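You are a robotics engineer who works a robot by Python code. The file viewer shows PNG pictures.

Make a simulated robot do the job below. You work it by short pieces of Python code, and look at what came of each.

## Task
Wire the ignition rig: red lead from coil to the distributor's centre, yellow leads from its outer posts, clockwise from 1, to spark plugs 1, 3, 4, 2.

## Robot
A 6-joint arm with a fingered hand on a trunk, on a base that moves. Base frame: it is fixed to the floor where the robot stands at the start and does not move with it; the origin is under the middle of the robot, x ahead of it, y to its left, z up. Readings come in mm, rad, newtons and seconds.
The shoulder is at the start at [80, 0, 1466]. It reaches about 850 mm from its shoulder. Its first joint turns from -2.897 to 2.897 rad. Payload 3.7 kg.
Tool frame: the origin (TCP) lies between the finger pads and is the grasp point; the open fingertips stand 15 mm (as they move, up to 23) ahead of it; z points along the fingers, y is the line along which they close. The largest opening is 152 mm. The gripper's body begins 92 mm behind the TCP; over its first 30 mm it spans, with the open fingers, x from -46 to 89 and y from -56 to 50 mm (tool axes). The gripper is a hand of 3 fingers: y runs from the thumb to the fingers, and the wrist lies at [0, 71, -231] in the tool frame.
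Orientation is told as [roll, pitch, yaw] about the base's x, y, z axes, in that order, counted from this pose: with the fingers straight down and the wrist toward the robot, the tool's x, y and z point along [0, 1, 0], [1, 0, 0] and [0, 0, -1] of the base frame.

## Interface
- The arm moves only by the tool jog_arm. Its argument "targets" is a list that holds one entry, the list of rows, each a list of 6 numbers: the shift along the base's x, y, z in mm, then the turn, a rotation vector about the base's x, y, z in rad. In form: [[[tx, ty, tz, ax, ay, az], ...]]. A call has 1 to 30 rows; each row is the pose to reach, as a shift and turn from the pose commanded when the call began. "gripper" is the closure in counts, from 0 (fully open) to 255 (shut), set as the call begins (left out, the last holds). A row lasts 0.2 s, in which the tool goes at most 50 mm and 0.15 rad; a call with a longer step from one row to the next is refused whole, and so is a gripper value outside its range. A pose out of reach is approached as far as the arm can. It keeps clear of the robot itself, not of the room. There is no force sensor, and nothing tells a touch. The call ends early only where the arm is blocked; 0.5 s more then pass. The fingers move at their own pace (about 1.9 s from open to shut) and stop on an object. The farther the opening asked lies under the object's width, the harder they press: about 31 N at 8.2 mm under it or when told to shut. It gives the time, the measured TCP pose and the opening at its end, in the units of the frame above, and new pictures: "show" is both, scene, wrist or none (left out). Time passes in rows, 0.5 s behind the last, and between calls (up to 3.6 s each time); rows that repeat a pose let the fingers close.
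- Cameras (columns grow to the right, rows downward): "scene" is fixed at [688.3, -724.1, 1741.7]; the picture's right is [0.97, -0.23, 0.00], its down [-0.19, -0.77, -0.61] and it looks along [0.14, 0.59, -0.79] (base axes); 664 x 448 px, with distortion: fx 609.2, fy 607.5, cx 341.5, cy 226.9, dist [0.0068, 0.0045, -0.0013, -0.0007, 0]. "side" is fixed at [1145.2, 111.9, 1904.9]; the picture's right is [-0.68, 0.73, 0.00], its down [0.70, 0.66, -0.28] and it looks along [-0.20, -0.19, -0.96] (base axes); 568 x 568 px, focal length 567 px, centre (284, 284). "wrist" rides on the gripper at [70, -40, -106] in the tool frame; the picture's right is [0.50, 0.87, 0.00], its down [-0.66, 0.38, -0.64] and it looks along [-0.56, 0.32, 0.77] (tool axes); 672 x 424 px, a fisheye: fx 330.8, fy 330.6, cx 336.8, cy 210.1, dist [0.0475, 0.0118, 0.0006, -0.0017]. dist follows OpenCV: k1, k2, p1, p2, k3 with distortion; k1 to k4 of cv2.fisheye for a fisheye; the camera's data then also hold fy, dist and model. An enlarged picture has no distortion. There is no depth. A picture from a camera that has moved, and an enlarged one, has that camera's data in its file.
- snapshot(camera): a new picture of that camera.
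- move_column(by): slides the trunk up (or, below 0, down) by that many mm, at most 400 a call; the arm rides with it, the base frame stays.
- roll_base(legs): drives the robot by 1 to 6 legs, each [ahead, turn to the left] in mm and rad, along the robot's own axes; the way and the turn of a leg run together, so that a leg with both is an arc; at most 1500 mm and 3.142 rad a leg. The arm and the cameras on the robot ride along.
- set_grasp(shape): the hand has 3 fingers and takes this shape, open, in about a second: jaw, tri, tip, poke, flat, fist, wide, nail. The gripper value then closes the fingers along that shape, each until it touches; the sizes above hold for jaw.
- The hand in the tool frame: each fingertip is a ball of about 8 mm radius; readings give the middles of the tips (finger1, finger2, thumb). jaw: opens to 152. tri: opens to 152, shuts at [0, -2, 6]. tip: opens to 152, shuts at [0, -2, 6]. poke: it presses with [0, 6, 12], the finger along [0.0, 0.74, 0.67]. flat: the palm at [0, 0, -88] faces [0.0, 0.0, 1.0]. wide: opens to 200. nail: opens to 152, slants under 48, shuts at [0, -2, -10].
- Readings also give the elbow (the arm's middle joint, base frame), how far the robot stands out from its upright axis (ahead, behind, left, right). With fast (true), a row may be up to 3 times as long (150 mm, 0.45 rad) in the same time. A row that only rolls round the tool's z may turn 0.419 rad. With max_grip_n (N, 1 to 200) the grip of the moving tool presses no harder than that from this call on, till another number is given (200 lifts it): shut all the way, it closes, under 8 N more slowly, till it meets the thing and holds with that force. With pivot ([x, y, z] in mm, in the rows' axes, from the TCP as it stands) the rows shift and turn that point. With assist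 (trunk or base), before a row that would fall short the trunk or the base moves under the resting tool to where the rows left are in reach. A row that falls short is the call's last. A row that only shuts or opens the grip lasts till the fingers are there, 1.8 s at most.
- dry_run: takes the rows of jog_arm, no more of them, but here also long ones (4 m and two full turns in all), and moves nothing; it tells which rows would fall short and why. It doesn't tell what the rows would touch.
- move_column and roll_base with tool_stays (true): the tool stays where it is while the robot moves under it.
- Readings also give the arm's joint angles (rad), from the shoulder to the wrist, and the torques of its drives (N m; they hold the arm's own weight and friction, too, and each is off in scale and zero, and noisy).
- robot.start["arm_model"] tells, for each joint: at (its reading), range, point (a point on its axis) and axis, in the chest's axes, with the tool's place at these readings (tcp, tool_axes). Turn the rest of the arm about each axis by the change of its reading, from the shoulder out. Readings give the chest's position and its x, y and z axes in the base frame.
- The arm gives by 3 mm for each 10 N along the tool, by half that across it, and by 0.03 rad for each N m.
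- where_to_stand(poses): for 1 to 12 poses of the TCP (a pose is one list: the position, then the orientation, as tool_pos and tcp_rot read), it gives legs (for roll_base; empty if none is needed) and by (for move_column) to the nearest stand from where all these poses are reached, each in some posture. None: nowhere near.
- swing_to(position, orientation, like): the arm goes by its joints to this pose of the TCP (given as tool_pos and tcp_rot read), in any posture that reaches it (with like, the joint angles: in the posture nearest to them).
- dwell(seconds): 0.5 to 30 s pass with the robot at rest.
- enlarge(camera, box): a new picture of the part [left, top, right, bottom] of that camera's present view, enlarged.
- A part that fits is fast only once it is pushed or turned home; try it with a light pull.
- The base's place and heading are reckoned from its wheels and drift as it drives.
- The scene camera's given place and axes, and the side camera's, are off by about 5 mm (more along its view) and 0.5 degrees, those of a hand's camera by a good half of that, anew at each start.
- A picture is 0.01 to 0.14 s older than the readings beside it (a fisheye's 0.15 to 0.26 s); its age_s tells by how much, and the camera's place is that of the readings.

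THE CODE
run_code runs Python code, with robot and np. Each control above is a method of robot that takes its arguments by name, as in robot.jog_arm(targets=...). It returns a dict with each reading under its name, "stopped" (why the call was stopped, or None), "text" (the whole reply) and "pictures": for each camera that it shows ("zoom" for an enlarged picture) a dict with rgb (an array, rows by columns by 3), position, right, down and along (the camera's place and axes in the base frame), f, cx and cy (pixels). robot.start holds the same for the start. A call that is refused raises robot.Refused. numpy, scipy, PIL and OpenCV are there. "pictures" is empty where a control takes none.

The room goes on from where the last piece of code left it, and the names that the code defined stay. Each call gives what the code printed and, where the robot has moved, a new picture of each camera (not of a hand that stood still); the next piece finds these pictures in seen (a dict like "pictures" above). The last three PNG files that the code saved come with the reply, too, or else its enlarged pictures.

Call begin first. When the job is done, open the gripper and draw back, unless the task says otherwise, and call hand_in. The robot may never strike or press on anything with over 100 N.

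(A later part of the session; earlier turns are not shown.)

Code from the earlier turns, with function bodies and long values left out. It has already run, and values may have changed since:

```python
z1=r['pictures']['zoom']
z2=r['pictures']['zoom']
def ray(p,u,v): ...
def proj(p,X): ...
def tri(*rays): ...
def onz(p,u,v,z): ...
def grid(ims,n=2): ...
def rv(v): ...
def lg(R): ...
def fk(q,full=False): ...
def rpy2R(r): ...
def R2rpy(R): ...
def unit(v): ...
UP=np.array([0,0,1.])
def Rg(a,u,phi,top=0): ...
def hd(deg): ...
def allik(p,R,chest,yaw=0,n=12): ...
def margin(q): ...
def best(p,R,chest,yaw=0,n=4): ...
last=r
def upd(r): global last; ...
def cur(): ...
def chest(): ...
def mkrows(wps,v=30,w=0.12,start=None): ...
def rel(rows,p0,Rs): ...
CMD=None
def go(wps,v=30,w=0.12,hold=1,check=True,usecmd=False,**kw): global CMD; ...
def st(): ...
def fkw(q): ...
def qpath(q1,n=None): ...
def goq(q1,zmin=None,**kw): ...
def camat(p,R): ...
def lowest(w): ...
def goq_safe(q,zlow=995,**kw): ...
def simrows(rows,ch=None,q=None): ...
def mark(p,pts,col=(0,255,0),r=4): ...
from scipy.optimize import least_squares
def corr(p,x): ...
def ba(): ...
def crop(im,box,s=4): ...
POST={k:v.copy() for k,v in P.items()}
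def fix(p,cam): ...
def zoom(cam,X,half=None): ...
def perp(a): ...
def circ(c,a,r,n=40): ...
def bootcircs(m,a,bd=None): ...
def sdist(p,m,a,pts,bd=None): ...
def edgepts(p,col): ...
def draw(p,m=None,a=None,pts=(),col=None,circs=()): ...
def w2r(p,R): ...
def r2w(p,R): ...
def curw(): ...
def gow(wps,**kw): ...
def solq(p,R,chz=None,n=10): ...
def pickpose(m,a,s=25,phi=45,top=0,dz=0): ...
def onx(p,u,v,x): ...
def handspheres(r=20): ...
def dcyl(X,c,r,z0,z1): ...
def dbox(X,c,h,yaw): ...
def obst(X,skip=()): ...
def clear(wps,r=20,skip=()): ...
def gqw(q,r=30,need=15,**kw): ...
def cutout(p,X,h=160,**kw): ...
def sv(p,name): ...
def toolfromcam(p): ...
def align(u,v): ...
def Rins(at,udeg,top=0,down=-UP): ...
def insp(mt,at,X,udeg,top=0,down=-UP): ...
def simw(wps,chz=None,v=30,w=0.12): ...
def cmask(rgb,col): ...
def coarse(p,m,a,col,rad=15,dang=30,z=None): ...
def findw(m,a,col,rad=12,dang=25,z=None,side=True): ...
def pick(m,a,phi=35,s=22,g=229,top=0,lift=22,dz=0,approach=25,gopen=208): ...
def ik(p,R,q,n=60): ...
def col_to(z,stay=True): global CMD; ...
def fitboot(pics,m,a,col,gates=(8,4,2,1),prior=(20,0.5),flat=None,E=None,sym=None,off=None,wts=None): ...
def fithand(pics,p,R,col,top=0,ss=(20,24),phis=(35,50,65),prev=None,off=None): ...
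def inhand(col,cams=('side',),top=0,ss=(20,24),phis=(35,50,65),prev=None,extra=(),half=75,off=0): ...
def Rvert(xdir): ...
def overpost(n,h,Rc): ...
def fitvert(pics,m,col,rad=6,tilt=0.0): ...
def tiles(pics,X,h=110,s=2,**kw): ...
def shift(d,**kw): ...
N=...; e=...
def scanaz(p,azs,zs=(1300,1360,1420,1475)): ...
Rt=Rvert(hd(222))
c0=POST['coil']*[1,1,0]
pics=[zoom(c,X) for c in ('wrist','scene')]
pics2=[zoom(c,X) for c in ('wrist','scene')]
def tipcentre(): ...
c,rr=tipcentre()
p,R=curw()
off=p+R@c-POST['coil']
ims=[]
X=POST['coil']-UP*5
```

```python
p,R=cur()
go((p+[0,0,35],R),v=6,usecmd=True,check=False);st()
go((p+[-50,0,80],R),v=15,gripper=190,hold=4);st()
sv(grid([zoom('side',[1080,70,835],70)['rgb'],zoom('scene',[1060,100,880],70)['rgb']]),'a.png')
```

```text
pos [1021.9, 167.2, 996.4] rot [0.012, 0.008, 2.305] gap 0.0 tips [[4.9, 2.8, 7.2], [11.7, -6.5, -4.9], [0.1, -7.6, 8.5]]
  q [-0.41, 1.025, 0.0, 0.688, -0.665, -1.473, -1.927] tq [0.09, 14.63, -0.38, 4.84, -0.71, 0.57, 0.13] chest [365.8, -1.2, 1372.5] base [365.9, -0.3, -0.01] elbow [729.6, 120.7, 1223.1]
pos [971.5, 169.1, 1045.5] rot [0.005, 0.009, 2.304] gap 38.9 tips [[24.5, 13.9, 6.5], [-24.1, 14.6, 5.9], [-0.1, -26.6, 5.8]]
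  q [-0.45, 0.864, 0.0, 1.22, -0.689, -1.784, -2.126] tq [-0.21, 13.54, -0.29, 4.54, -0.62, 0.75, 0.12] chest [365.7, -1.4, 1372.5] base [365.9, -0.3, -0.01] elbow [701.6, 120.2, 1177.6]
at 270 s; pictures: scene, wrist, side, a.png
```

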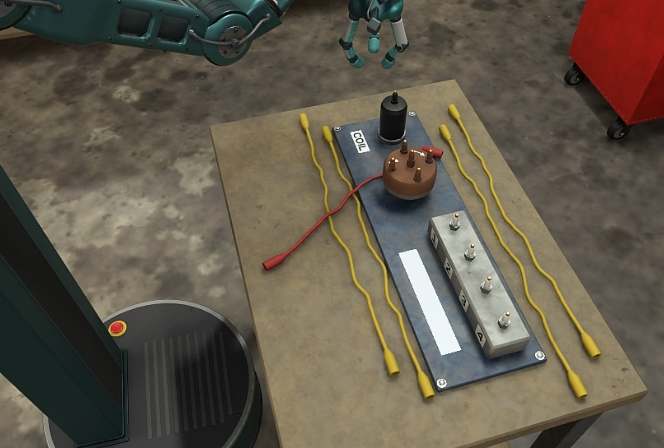

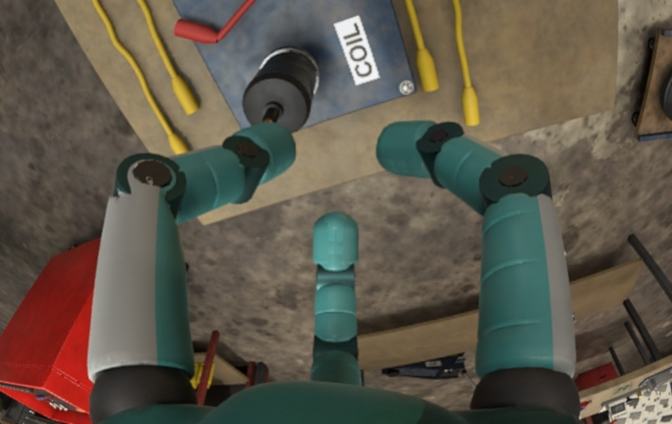

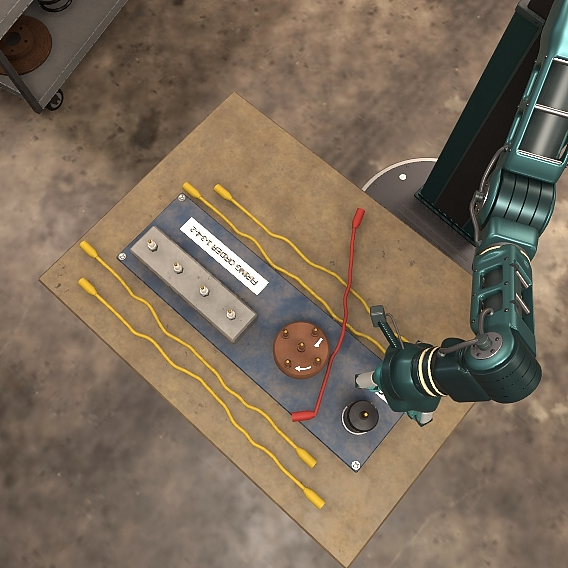

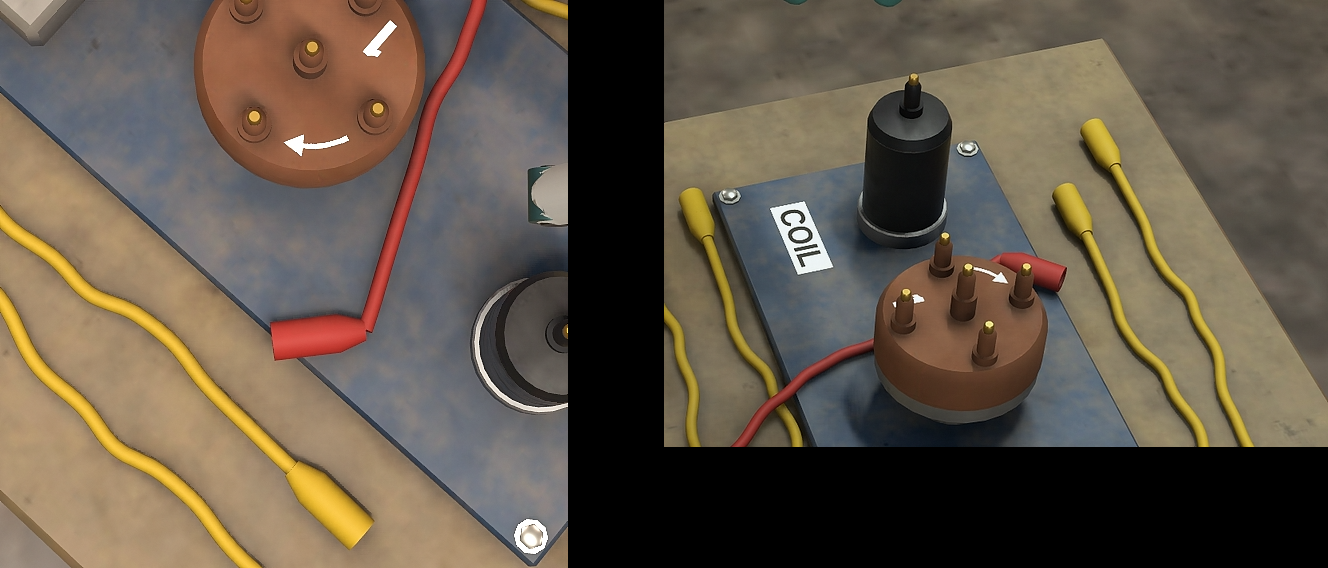

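```python
z1f,z2f=fix(z1,'side'),fix(z2,'scene')
print(tri(ray(z1f,473,298),ray(z2f,156,251)),tri(ray(z1f,441,336),ray(z2f,193,243)))
ps=zoom('side',[1080,70,835],70);pc=zoom('scene',[1060,100,880],70)
print(tri(ray(ps,368,330),ray(pc,1001-664,259)))
cp=[onz(ps,*uv,z) for uv,z in [((368,330),836),((380,285),835),((392,240),834),((405,195),833)]];print(np.array(cp))
def handspheres(r=20):
    S=[]
    for ang in (30,150,270):
        d=hd(ang)
        pts=[(r+1.5,4.5,10.5),(r+13*(1-max(0,r-30)/55),-15,12),(47+0.28*r,-44,13),(36,-92,14)]
        for (a,b) in zip(pts[:-1],pts[1:]):
            for s in (0,.33,.66):
                v=np.array(a)*(1-s)+np.array(b)*s;S.append([*(d*v[0]+UP*v[1]),v[2]])
        S.append([*(d*32+UP*-108),22])
    S+=[[0,0,-125,35],[75,-43,-112,18],[0,20,-170,45],[0,71,-231,65]]
    return np.array(S)
def cableposes(N,d,zs,L=24):
    # N neck, d direction neck->cable; returns {exit angle in tool frame: pose}
    out={};d=unit([d[0],d[1],0]);azb=np.degrees(np.arctan2(-d[1],-d[0]))
    for ex in (0,-60,60,120,180,240):
        R=Rvert(hd(azb+ex))
        single=[a for a in (30,150,270) if abs(np.cos(np.radians(a-ex)))<0.1][0]
        p=np.array([N[0],N[1],zs+15])+d*L-R@hd(single)*2
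        out[ex]=(p,R)
    return out
for ex,(p,R) in cableposes(cp[0],cp[2]-cp[0],828).items():
    print(ex,p,clear((p,R),22),[[round(margin(q),2) for q in solq(p,R,z,4)] for z in (1180,1240,1300)])
```

```text
(array([939.929, 136.874, 827.011]), [0.1, 0.1]) (array([963.499, 137.572, 827.546]), [0.1, 0.1])
(array([1069.663,  110.569,  836.393]), [0.6, 0.6])
[[1069.101  110.854  836.   ]
 [1050.448  101.293  835.   ]
 [1031.563   91.613  834.   ]
 [1012.125   82.148  833.   ]]
0 [1048.655   98.126  843.   ] [(-24.7, 'cap'), (-17.0, 'coilbody'), (-3.6, 'p2')] [[], [], []]
-60 [1046.831  101.686  843.   ] [(1.0, 'plate'), (9.9, 'cap'), (10.0, 'table')] [[0.56], [0.7], []]
60 [1046.831  101.686  843.   ] [(-6.4, 'coil'), (1.0, 'plate'), (9.9, 'cap')] [[], [], []]
120 [1048.655   98.126  843.   ] [(-24.7, 'cap'), (-17.0, 'coilbody'), (-3.6, 'p2')] [[], [], []]
180 [1046.831  101.686  843.   ] [(1.0, 'plate'), (1.5, 'c'), (9.9, 'cap')] [[0.45], [], []]
240 [1048.655   98.126  843.   ] [(-24.7, 'cap'), (-17.0, 'coilbody'), (-3.6, 'p2')] [[0.09], [0.12], [0.17]]
at 270 s; pictures: 315_zoom.png, 316_zoom.png
```

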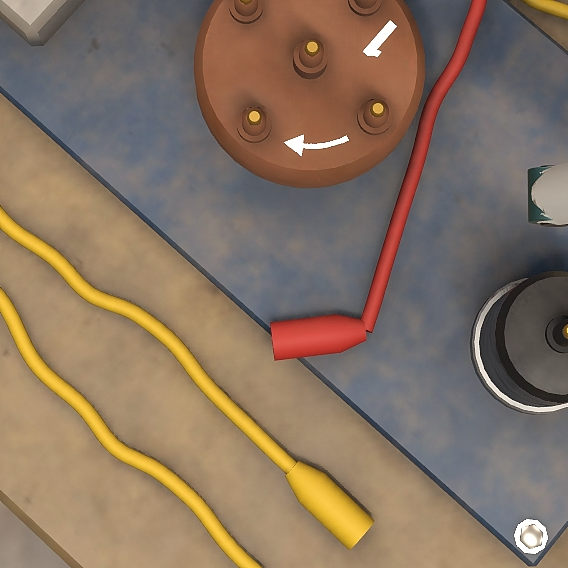

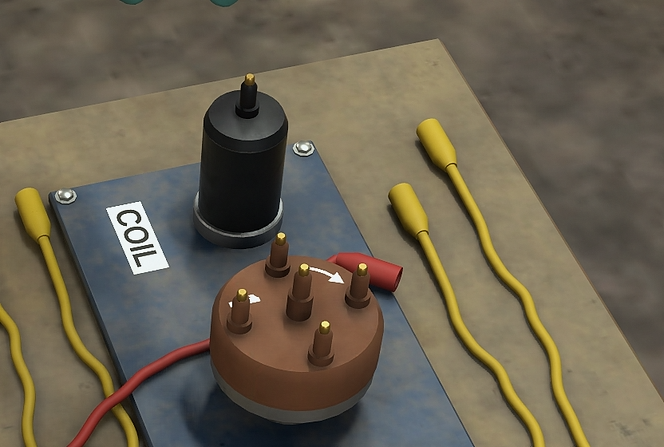

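```python
N0=np.array([1069.3,110.8,836.3]);d0=cp[2]-cp[0]
pg,Rv=cableposes(N0,d0,828,27)[-60]
print(clear([(pg+UP*h,Rv) for h in range(8,160,8)],19))
gqw([-0.1,0.7,0,1.6,0,-1.7,0])
col_to(1250,stay=False);st()
s=solq(pg+UP*150,Rv);print(s)
gqw(s[0],gripper=215)
gow((pg+UP*150,Rv),hold=0)
print(simw([(pg,Rv)]))
gow((pg+UP*45,Rv),v=12,hold=3);st()
pw=zoom('wrist',pg);sv(grid([draw(pw,pts=cp+[POST['p2'],POST['p3']]),zoom('scene',pg+UP*30,70)['rgb']]),'a.png')
```

```text
[(7.2, 'cap'), (9.0, 'plate'), (15.1, 'coilbody')]
pos [1110.6, 55.5, 1029.7] rot [0.0, -1.295, 0.087] gap 38.9 tips [[24.5, 13.9, 6.5], [-24.1, 14.6, 5.9], [-0.1, -26.6, 5.8]]
  q [-0.096, 0.705, 0.0, 1.597, 0.0, -1.707, -0.002] tq [0.29, 11.9, -0.74, 4.49, -0.17, 1.31, 0.1] chest [365.7, -0.4, 1249.1] base [365.9, -0.3, -0.01] elbow [694.9, 19.9, 1009.9]
[array([-0.087,  1.087,  0.   ,  1.014,  0.538, -1.623,  2.383])]
((True, 0.4348097820984924, array([-0.087,  0.947,  0.   ,  0.738,  0.566, -1.268,  2.164])), [(1.0, 'plate'), (7.2, 'cap'), (10.0, 'table')])
pos [1044.5, 101.8, 887.4] rot [0.003, 0.006, -2.148] gap 23.9 tips [[17.1, 10.2, 5.5], [-16.3, 9.9, 5.7], [-0.3, -20.1, 6.3]]
  q [-0.087, 0.958, 0.0, 0.892, 0.546, -1.4, 2.255] tq [-0.16, 14.26, -0.49, 5.4, 0.18, 0.63, 0.11] chest [366.0, -0.4, 1249.1] base [365.9, -0.3, -0.01] elbow [746.1, 21.4, 1082.0]
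at 295 s; pictures: scene, wrist, side, a.png
```

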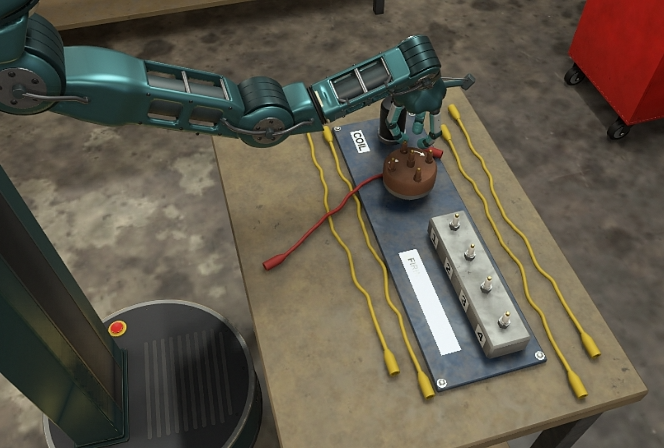

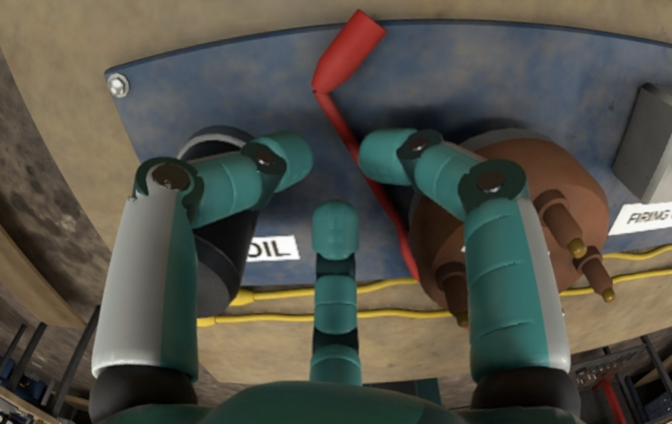

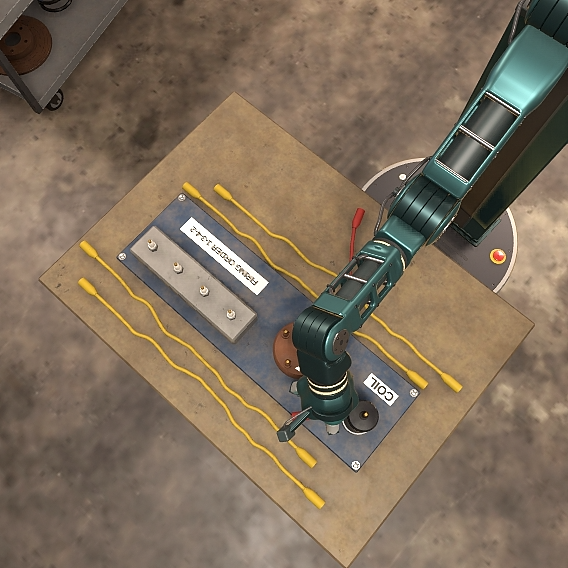

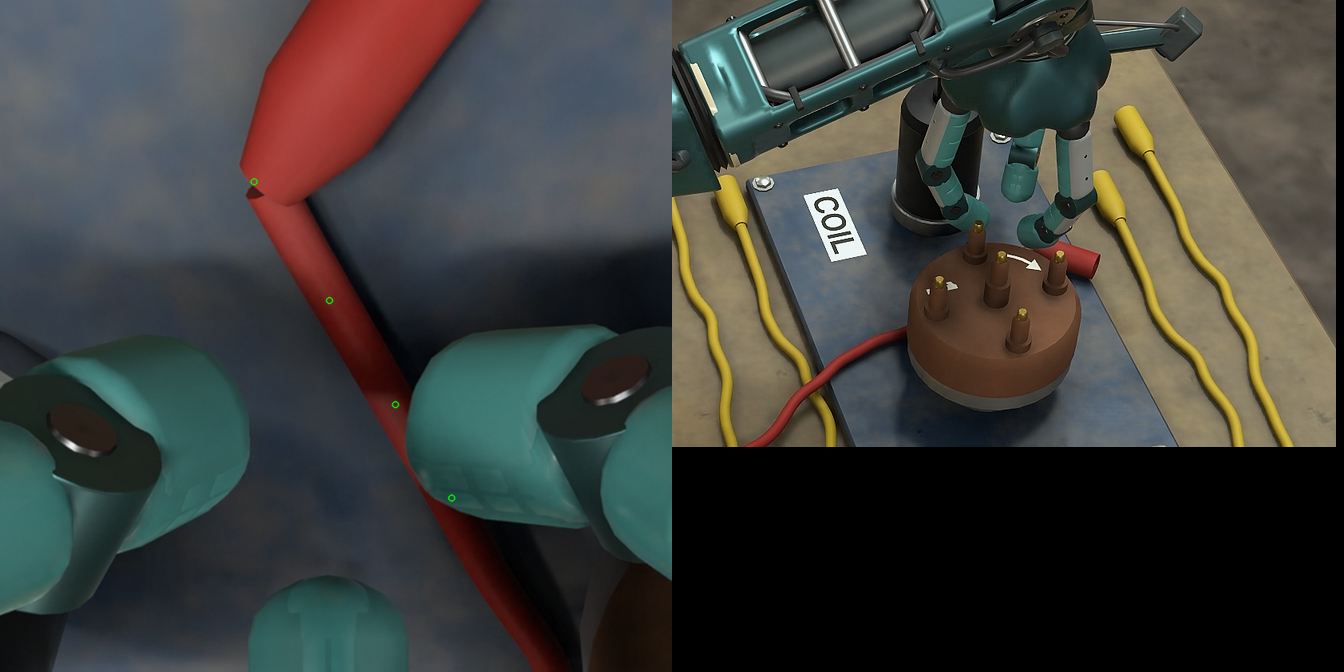

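```python
def grabcable(pg,Rv,lift=25,F=12,dz=1.0):
    gow((pg+UP*6,Rv),v=6,hold=1,usecmd=True)
    gow((pg+UP*dz,Rv),v=2,hold=1,usecmd=True);st()
    gow((pg+UP*dz,Rv),hold=4,usecmd=True,gripper=255,max_grip_n=F);st()
    gow((pg+UP*lift,Rv),v=4,hold=2,usecmd=True);st()
grabcable(pg,Rv)
pw=zoom('wrist',pg+UP*10);sv(grid([pw['rgb'],zoom('scene',pg+UP*30,70)['rgb']]),'a.png')
```

```text
pos [1043.5, 100.9, 844.9] rot [0.003, 0.006, -2.148] gap 23.9 tips [[17.1, 10.2, 5.5], [-16.3, 9.9, 5.7], [-0.3, -20.1, 6.3]]
  q [-0.089, 0.935, 0.0, 0.775, 0.562, -1.279, 2.18] tq [0.07, 13.77, -0.39, 4.77, 0.2, 0.72, 0.04] chest [365.7, -0.5, 1249.1] base [365.9, -0.3, -0.01] elbow [742.9, 24.9, 1073.5]
pos [1044.7, 101.8, 846.1] rot [0.005, 0.006, -2.148] gap 1.2 tips [[10.0, 6.2, 8.2], [-10.0, 5.6, 7.2], [-0.5, -10.8, 7.1]]
  q [-0.089, 0.937, 0.0, 0.777, 0.56, -1.281, 2.18] tq [-0.25, 12.07, -0.27, 4.32, 0.24, 0.5, 0.18] chest [365.5, -0.5, 1249.1] base [365.9, -0.3, -0.01] elbow [742.9, 24.9, 1073.5]
pos [1043.7, 100.3, 870.6] rot [0.003, 0.006, -2.148] gap 1.3 tips [[10.0, 6.2, 8.2], [-10.0, 5.6, 7.2], [-0.5, -10.8, 7.1]]
  q [-0.089, 0.942, 0.0, 0.852, 0.552, -1.353, 2.225] tq [0.16, 13.91, -0.6, 4.81, 0.2, 0.76, 0.07] chest [366.1, -0.4, 1249.1] base [365.9, -0.3, -0.01] elbow [740.6, 21.9, 1073.2]
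at 302 s; pictures: scene, wrist, side, a.png
```

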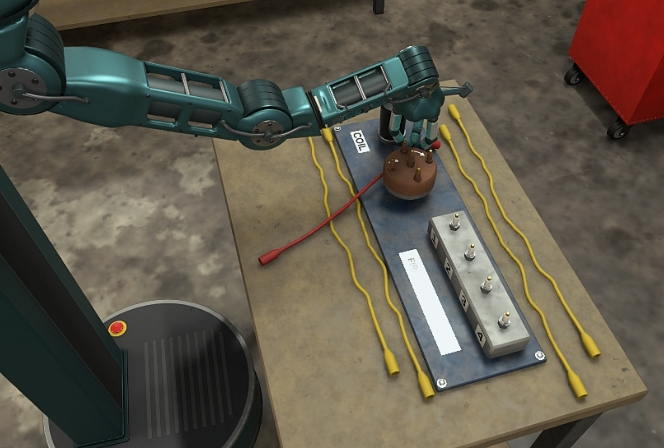

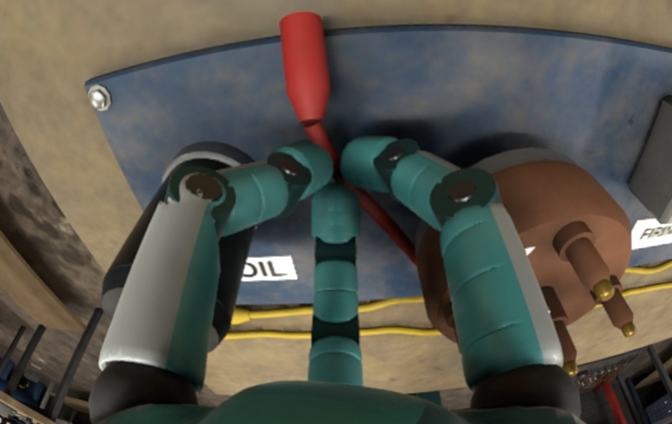

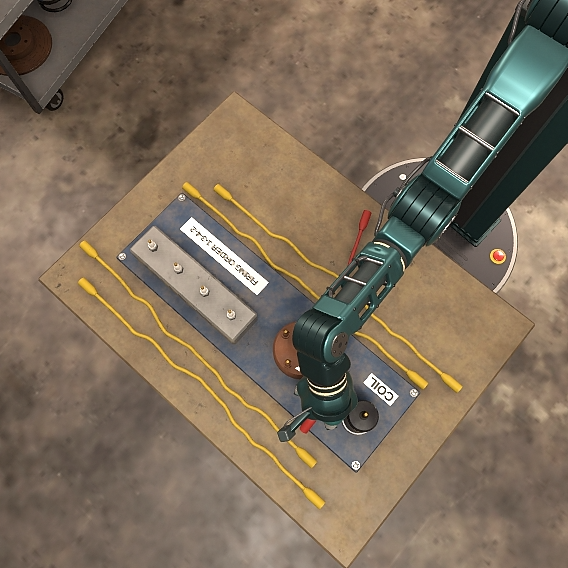

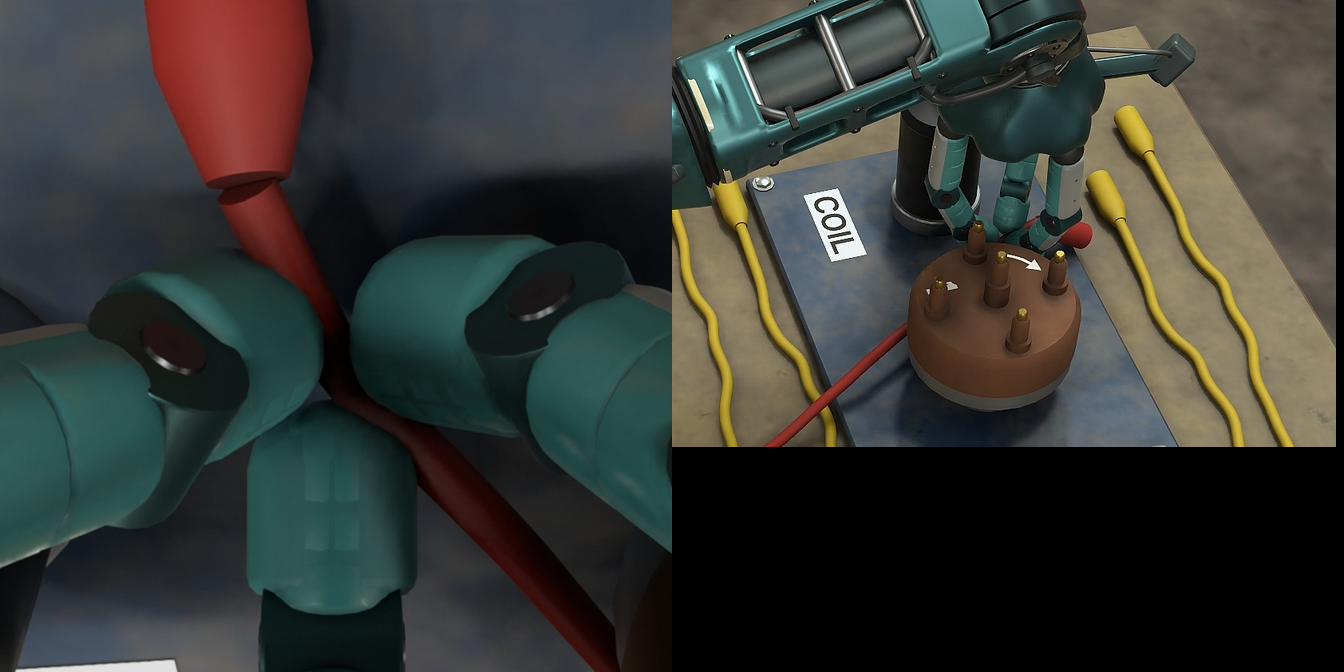

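```python
R2=Rvert(hd(327-14))
w=[(pg+[2,5,35],R2),(pg+[2,8,90],R2)]
print(simw(w))
gow(w,v=5,w=0.04,hold=1);st()
im1=zoom('scene',pg+[-40,0,50],100)['rgb']
w=[(pg+[-10,20,185],R2)];print(simw(w))
gow(w,v=8,hold=1);st()
sv(grid([im1,zoom('scene',pg+[-40,0,100],100)['rgb']]),'a.png')
```

```text
((True, 0.43597903898005974, array([-0.124,  0.964,  0.   ,  1.048,  0.397, -1.431,  2.566])), [(7.0, 'cap'), (12.8, 'coilbody'), (23.2, 'p3')])
pos [1047.2, 109.9, 931.1] rot [-0.001, -0.002, -2.388] gap 1.3 tips [[10.0, 6.2, 8.2], [-10.0, 5.6, 7.2], [-0.5, -10.8, 7.1]]
  q [-0.124, 0.969, 0.0, 1.033, 0.4, -1.424, 2.559] tq [0.17, 14.8, -0.36, 4.59, 0.11, 0.98, 0.07] chest [366.1, -0.4, 1249.1] base [365.9, -0.3, -0.01] elbow [741.8, 31.8, 1081.8]
((True, 0.32263239247311937, array([-0.148,  1.079,  0.   ,  1.182,  0.381, -1.654,  2.679])), [(29.1, 'coilbody'), (36.9, 'coil'), (49.4, 'p2')])
pos [1034.4, 120.3, 1027.9] rot [0.0, -0.002, -2.388] gap 1.3 tips [[10.0, 6.2, 8.2], [-10.0, 5.6, 7.2], [-0.5, -10.8, 7.1]]
  q [-0.145, 1.082, 0.0, 1.178, 0.384, -1.656, 2.676] tq [0.2, 14.66, -0.42, 4.78, 0.11, 0.79, 0.03] chest [366.0, -0.3, 1249.1] base [365.9, -0.3, -0.01] elbow [761.6, 40.4, 1119.5]
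at 309 s; pictures: scene, wrist, side, a.png
```

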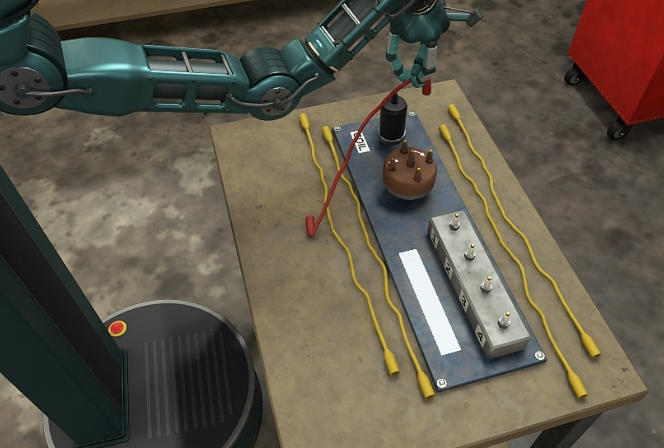

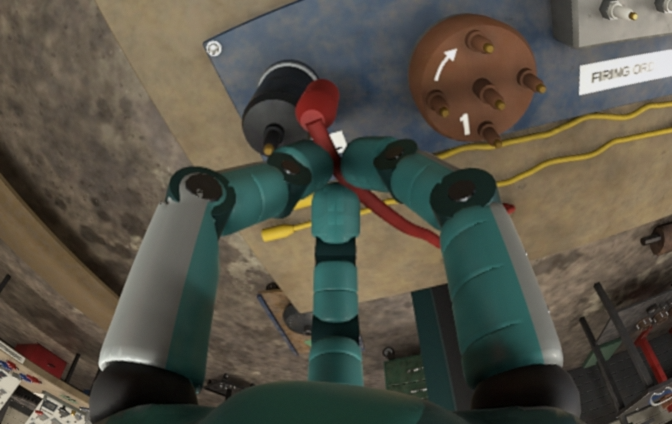

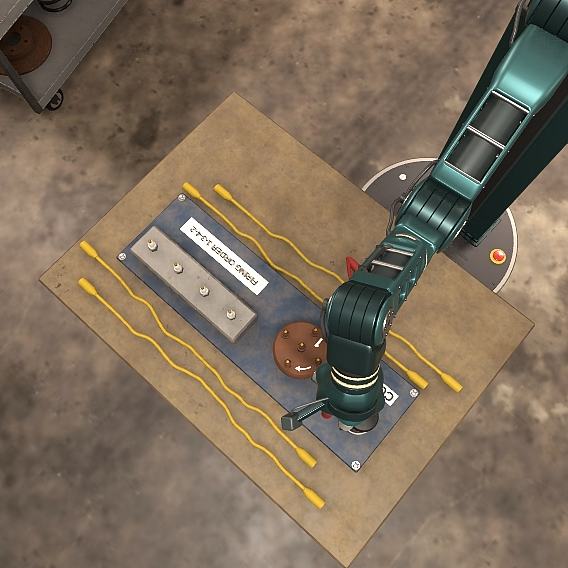

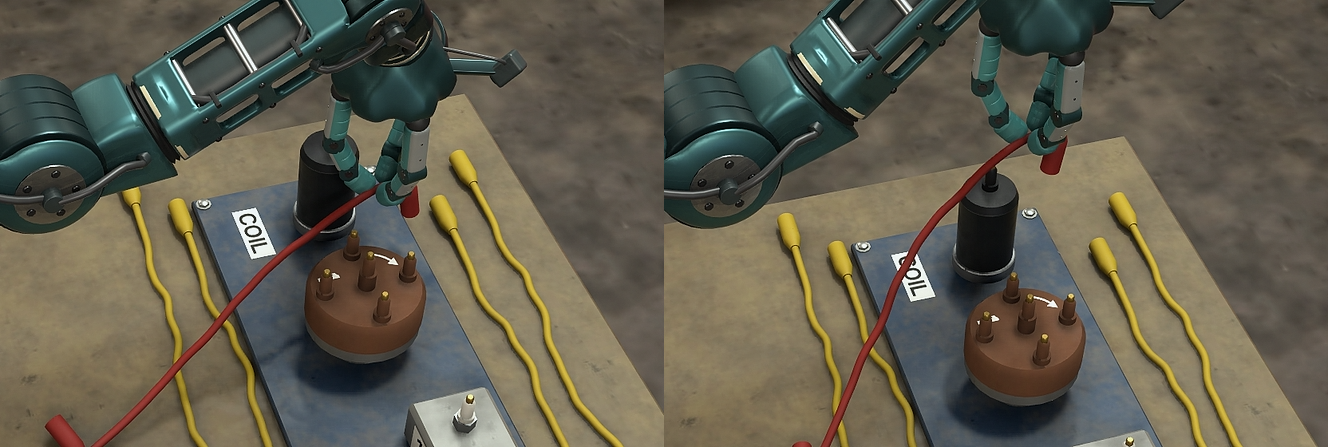

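```python
def dangle(Nt,col,cams=('wrist','scene'),rad=6,tilt=0.05,pts=()):
    p,R=curw();m=p+R@Nt-UP*42.5;X=m+UP*15
    pics=[zoom(c,X) for c in cams]
    f=fitvert(pics,m,col,rad=rad,tilt=tilt)
    N=f[0]-f[1]*42.5;p,R=toolfromcam(pics[0])
    print('mouth',f[0],'axis',f[1],'inl',f[2],'Nt',R.T@(N-p))
    return R.T@(N-p),N,f,tiles(pics,X,m=f[0],a=f[1],pts=pts)
col_to(1340)
Nt,N,f,i1=dangle(np.array([15,-22.5,13]),'red')
Rc=Rvert(hd(322))
A=overpost('coil',12,Rc);print(simw([A,overpost('coil',-14,Rc)]))
gow([A],v=8,w=0.04,hold=2);upd(robot.dwell(seconds=1.5))
Nt,N,f,i2=dangle(Nt,'red',cams=('wrist','scene','side'),rad=4,pts=[POST['coil']]);print(N-POST['coil'])
sv(grid(i2+i1,3),'a.png')
```

```text
mouth [1061.562  119.75   978.133] axis [-0.019  0.003 -1.   ] inl [220, 3] Nt [ 19.414 -21.034   6.802]
((True, 0.4101970816663254, array([-0.23 ,  0.792,  0.   ,  1.267,  0.423, -1.492,  2.542])), [(23.4, 'coil'), (49.3, 'coilbody'), (95.2, 'p2')])
mouth [1018.06   172.289  959.44 ] axis [-0.007 -0.009 -1.   ] inl [234, 2, 0] Nt [ 19.384 -20.987   7.939]
[-2.256  1.489 53.562]
at 320 s; pictures: scene, wrist, side, a.png
```

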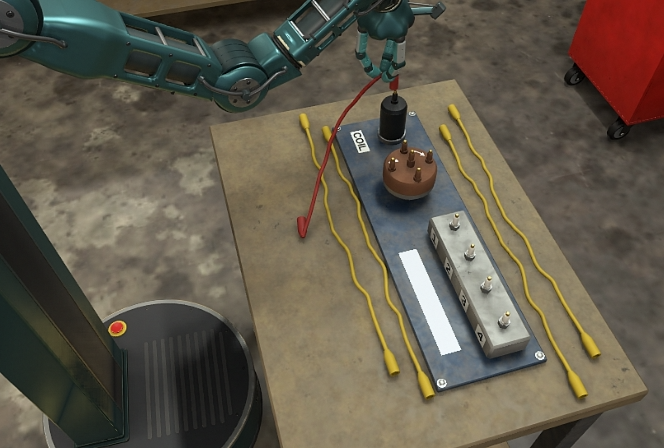

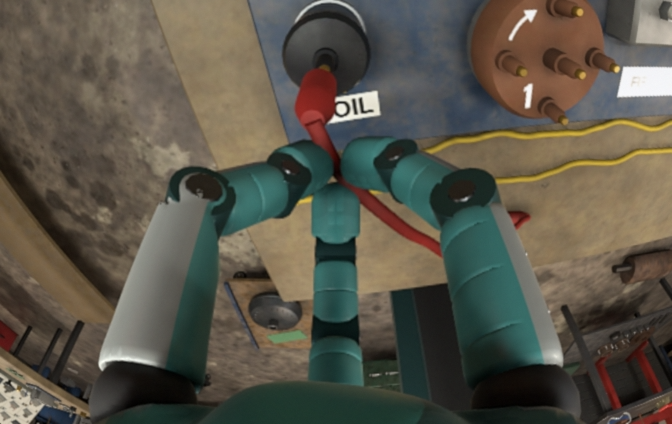

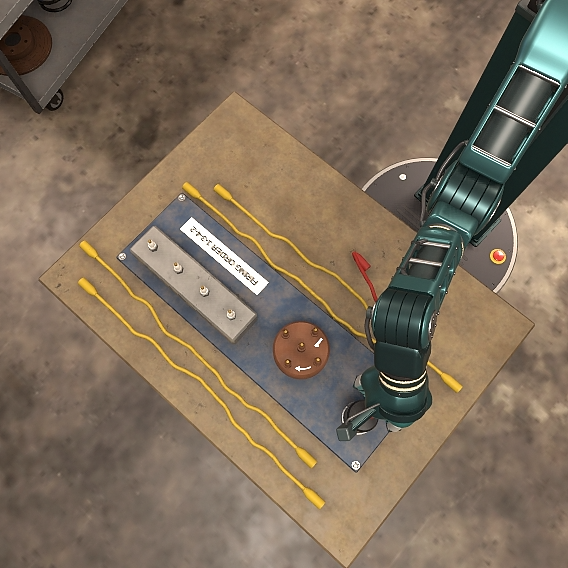

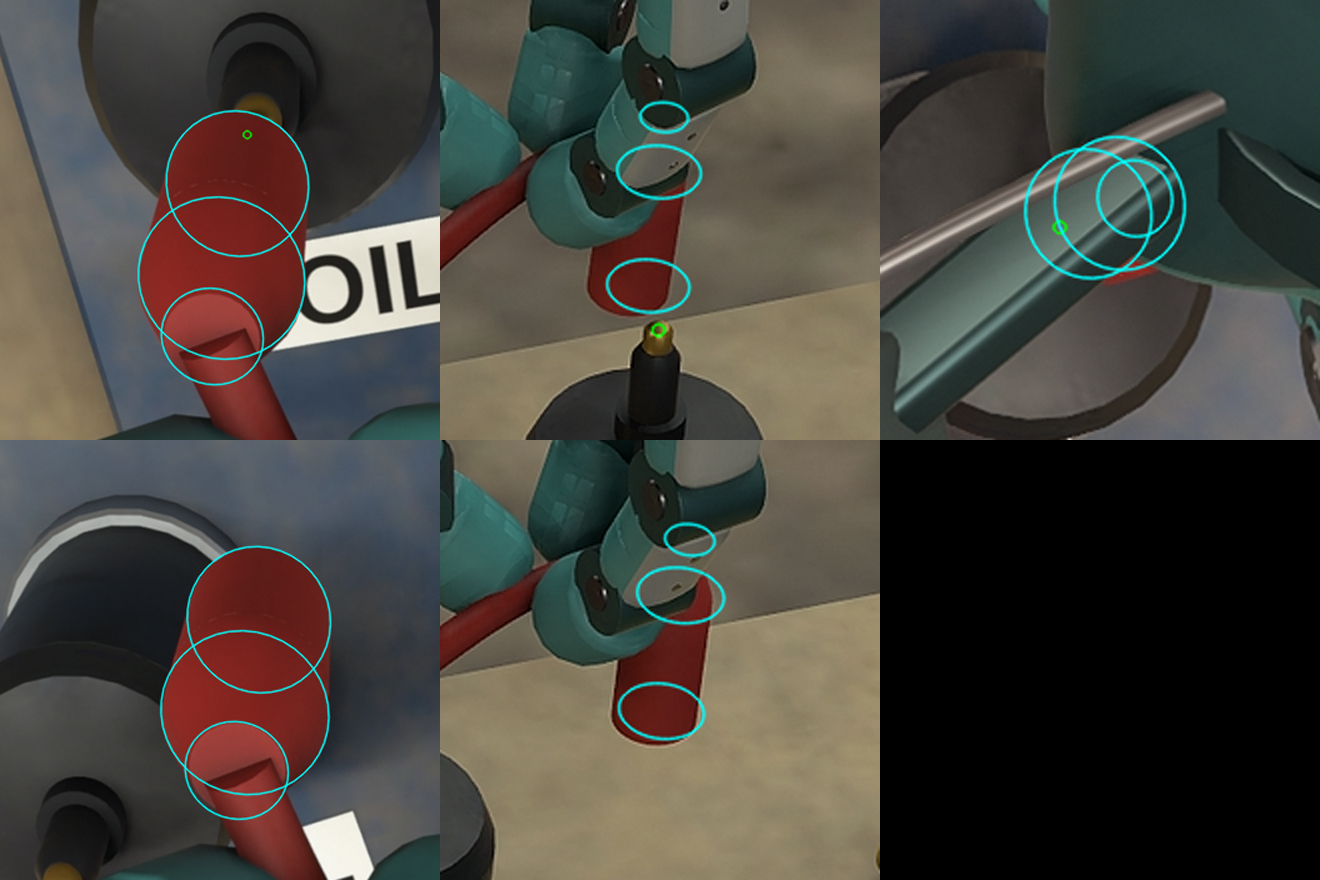

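```python
X=POST['coil']+UP*25;ims=[];ims2=[]
for k in range(4):
    upd(robot.dwell(seconds=[0.6,0.7,3,3.1][k]))
    a_=zoom('scene',X);b_=zoom('wrist',X)
    ims+=tiles([a_],X,h=80,m=f[0],a=f[1]);ims2+=tiles([b_],X,h=80,m=f[0],a=f[1])
sv(grid(ims+ims2,4),'a.png')
```

```text
at 331 s; pictures: scene, wrist, side, a.png
```

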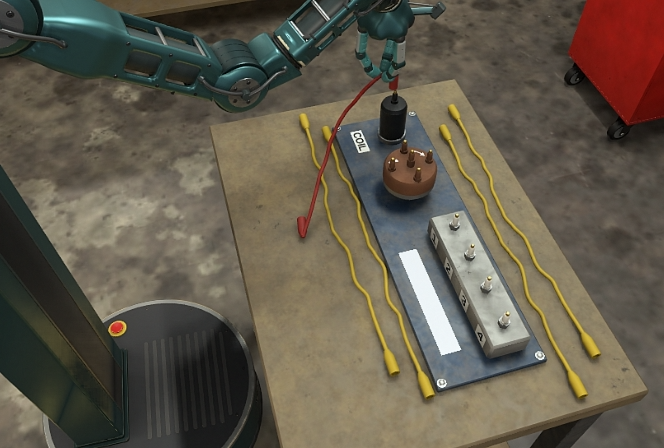

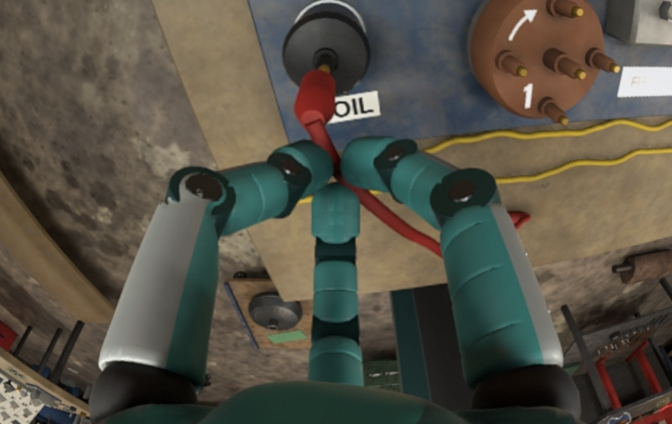

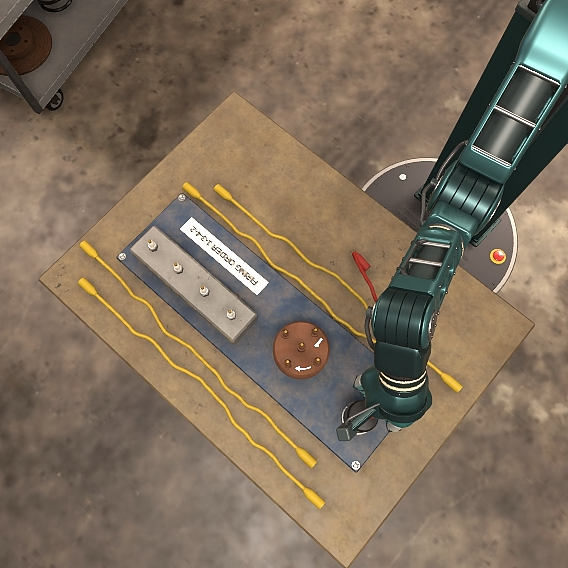

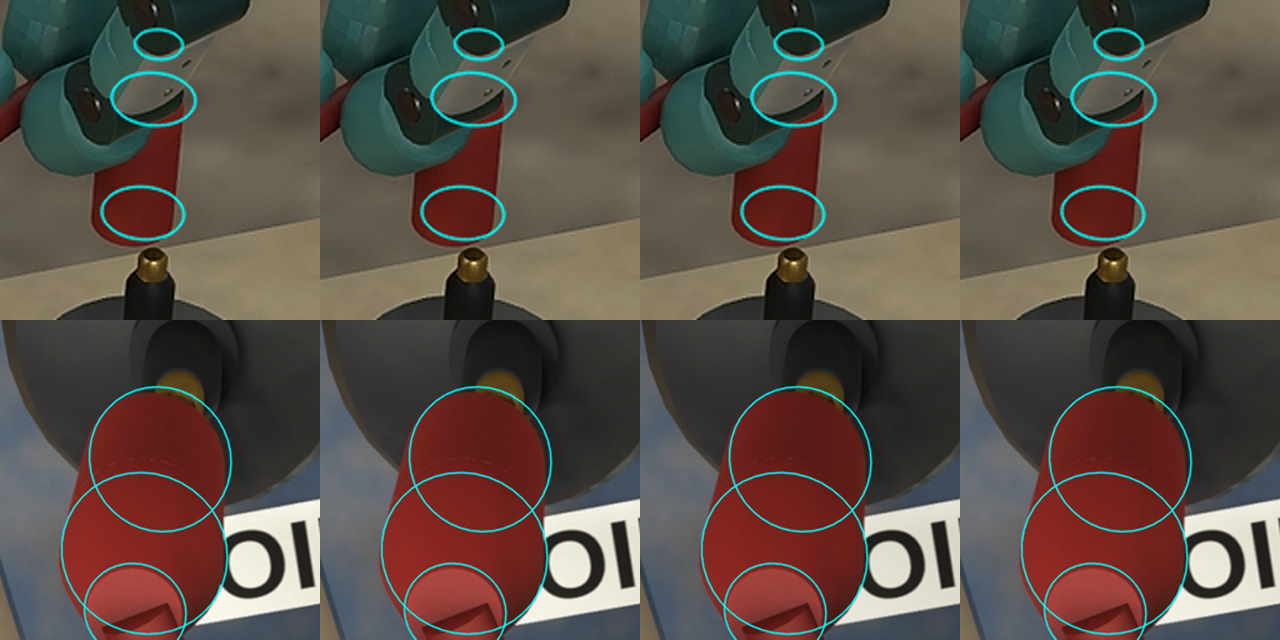

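```python
def fitvert(pics,m,col,rad=6,tilt=0.0,a0=None):
    a0=-UP if a0 is None else unit(a0);e1,e2=perp(a0)
    E=[edgepts(p,col) for p in pics];m=np.array(m,float)
    sc=[np.linalg.norm(m-p['position'])/p['f'] for p in pics]
    E=[e[np.abs(sdist(p,m,a0,e))*s<rad+3] if len(e) else e for p,e,s in zip(pics,E,sc)]
    E=[e[::max(1,int(round(0.3/s)))] for e,s in zip(E,sc)]
    def un(x): return m+x[:3],unit(a0+x[3]*e1+x[4]*e2) if len(x)>3 else a0
    def rs(x,S): 
        mm,aa=un(x)
        return np.concatenate([(sdist(p,mm,aa,e)+0.5)*s for p,e,s in zip(pics,S,sc) if len(e)]+[x[:3]/30]+([np.repeat(x[3:]/tilt*0.1,6)] if len(x)>3 else []))
    g=np.arange(-rad,rad+.1,2.);cand=[]
    for x in g:
        for y in g:
            for z in g:
                cand.append((np.exp(-(rs(np.array([x,y,z]),E)/1.2)**2).sum(),x,y,z))
    cand.sort(reverse=True);bst=None
    for c in cand[:4]:
        x=np.array(c[1:],float)
        if tilt: x=np.r_[x,0,0]
        for fs in (1.5,0.8,0.45): x=least_squares(rs,x,args=(E,),loss='arctan',f_scale=fs,x_scale=[1,1,1,.05,.05][:len(x)],max_nfev=15).x
        s=np.exp(-(rs(x,E)/0.6)**2).sum()
        if bst is None or s>bst[0]: bst=(s,x)
    mm,aa=un(bst[1])
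    return mm,aa,[int((np.abs(sdist(p,mm,aa,e)+0.5)*s<0.4).sum()) if len(e) else 0 for p,e,s in zip(pics,E,sc)]
Nt,N,f,i1=dangle(Nt,'red',rad=4,pts=[POST['coil']],tilt=0.03);o=f[0]-POST['coil'];print(o)
shift([-o[0],-o[1],-(o[2]-4)],v=1.5);upd(robot.dwell(seconds=3))
Nt,N,f,i2=dangle(Nt,'red',rad=4,pts=[POST['coil']],tilt=0.03);o=f[0]-POST['coil'];print(o)
sv(grid(i1+i2),'a.png')
```

```text
mouth [1016.889  173.299  956.97 ] axis [ 0.015 -0.003 -1.   ] inl [109, 32] Nt [ 17.272 -20.285  10.41 ]
[-3.705  2.119  8.594]
mouth [1020.015  170.17   952.966] axis [ 0.027 -0.008 -1.   ] inl [100, 44] Nt [ 17.062 -20.256  10.25 ]
[-0.579 -1.01   4.59 ]
at 335 s; pictures: scene, wrist, side, a.png
```

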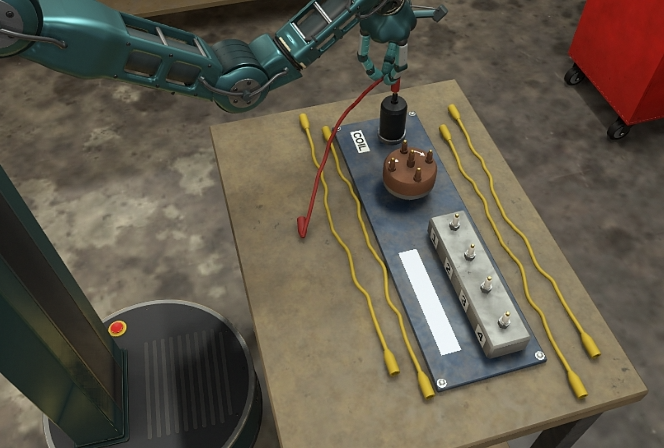

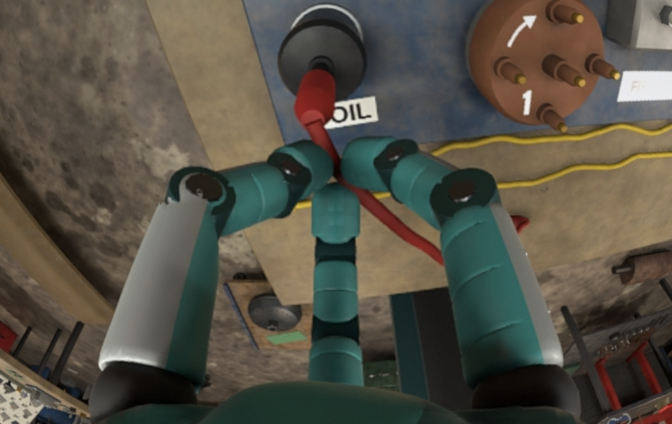

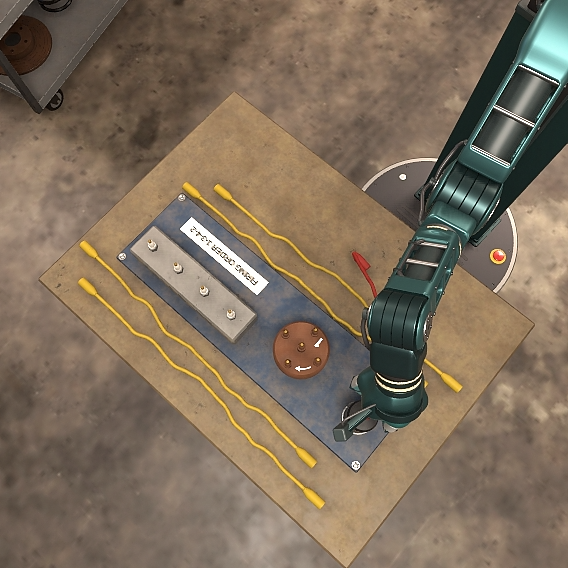

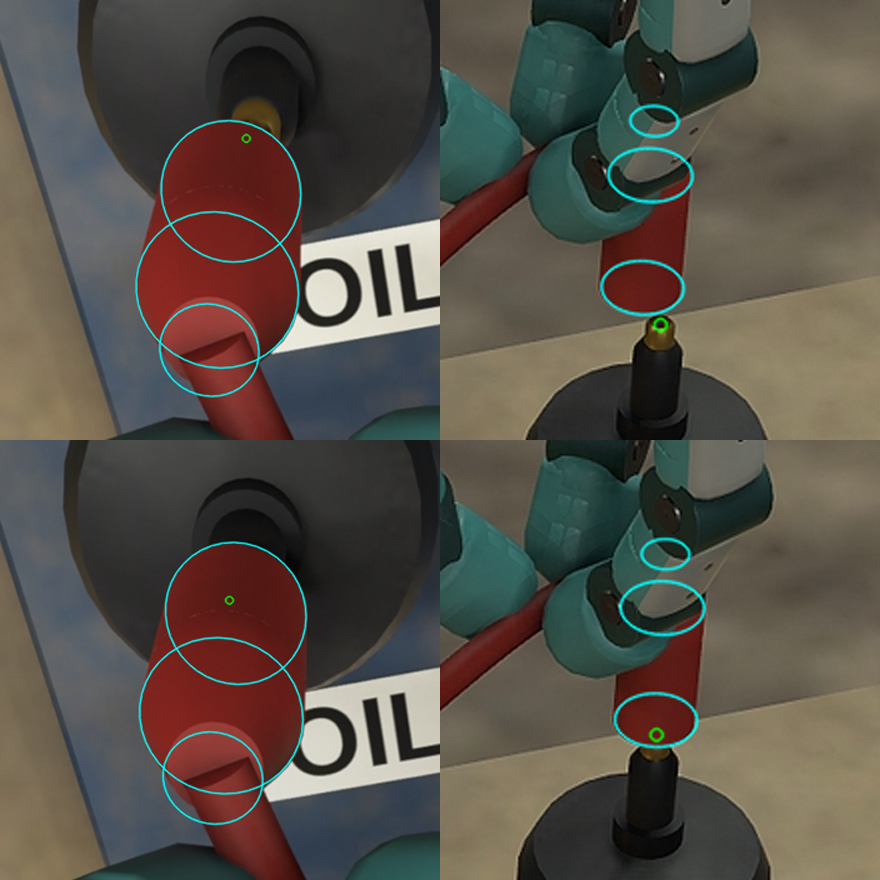

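```python
shift([0.6,1.0,0],v=1,hold=0)
shift([0,0,-14],v=1.2,hold=1);st()
def onpost(n,col,depth=11,cams=('wrist','scene'),rad=4,tilt=0.3,a0=None):
    X=POST[n]+UP*(15-depth);pics=[zoom(c,X) for c in cams]
    f=fitvert(pics,POST[n]-UP*depth,col,rad=rad,tilt=tilt,a0=a0)
    print('onpost',n,'mouth off',f[0]-POST[n],'axis',f[1],f[2])
    return f,tiles(pics,X,m=f[0],a=f[1],pts=[POST[n]])
f,i1=onpost('coil','red',10)
shift([0,0,-5],v=1.2,hold=1);st()
f,i2=onpost('coil','red',12)
sv(grid(i1+i2),'a.png')
```

```text
pos [995.3, 166.2, 992.1] rot [0.0, 0.002, -2.239] gap 1.3 tips [[10.0, 6.2, 8.2], [-10.0, 5.6, 7.2], [-0.5, -10.8, 7.1]]
  q [-0.227, 0.808, 0.0, 1.269, 0.421, -1.504, 2.553] tq [-0.01, 12.5, -0.54, 4.74, 0.07, 0.81, 0.09] chest [365.6, 0.6, 1337.3] base [365.9, -0.3, -0.01] elbow [713.3, 57.7, 1126.1]
onpost coil mouth off [-0.762 -1.699 -7.429] axis [-0.02  -0.03  -0.999] [108, 48]
pos [996.0, 165.8, 987.2] rot [0.0, 0.004, -2.239] gap 1.3 tips [[10.0, 6.2, 8.2], [-10.0, 5.6, 7.2], [0.1, -9.2, 7.1]]
  q [-0.229, 0.805, 0.0, 1.255, 0.421, -1.489, 2.546] tq [-0.03, 11.66, -0.54, 4.36, -0.07, 0.61, 0.06] chest [365.7, 0.6, 1336.8] base [365.9, -0.3, -0.01] elbow [710.4, 56.7, 1126.3]
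onpost coil mouth off [ 0.355 -2.899 -7.902] axis [-0.022 -0.057 -0.998] [120, 10]
at 340 s; pictures: scene, wrist, side, a.png
```

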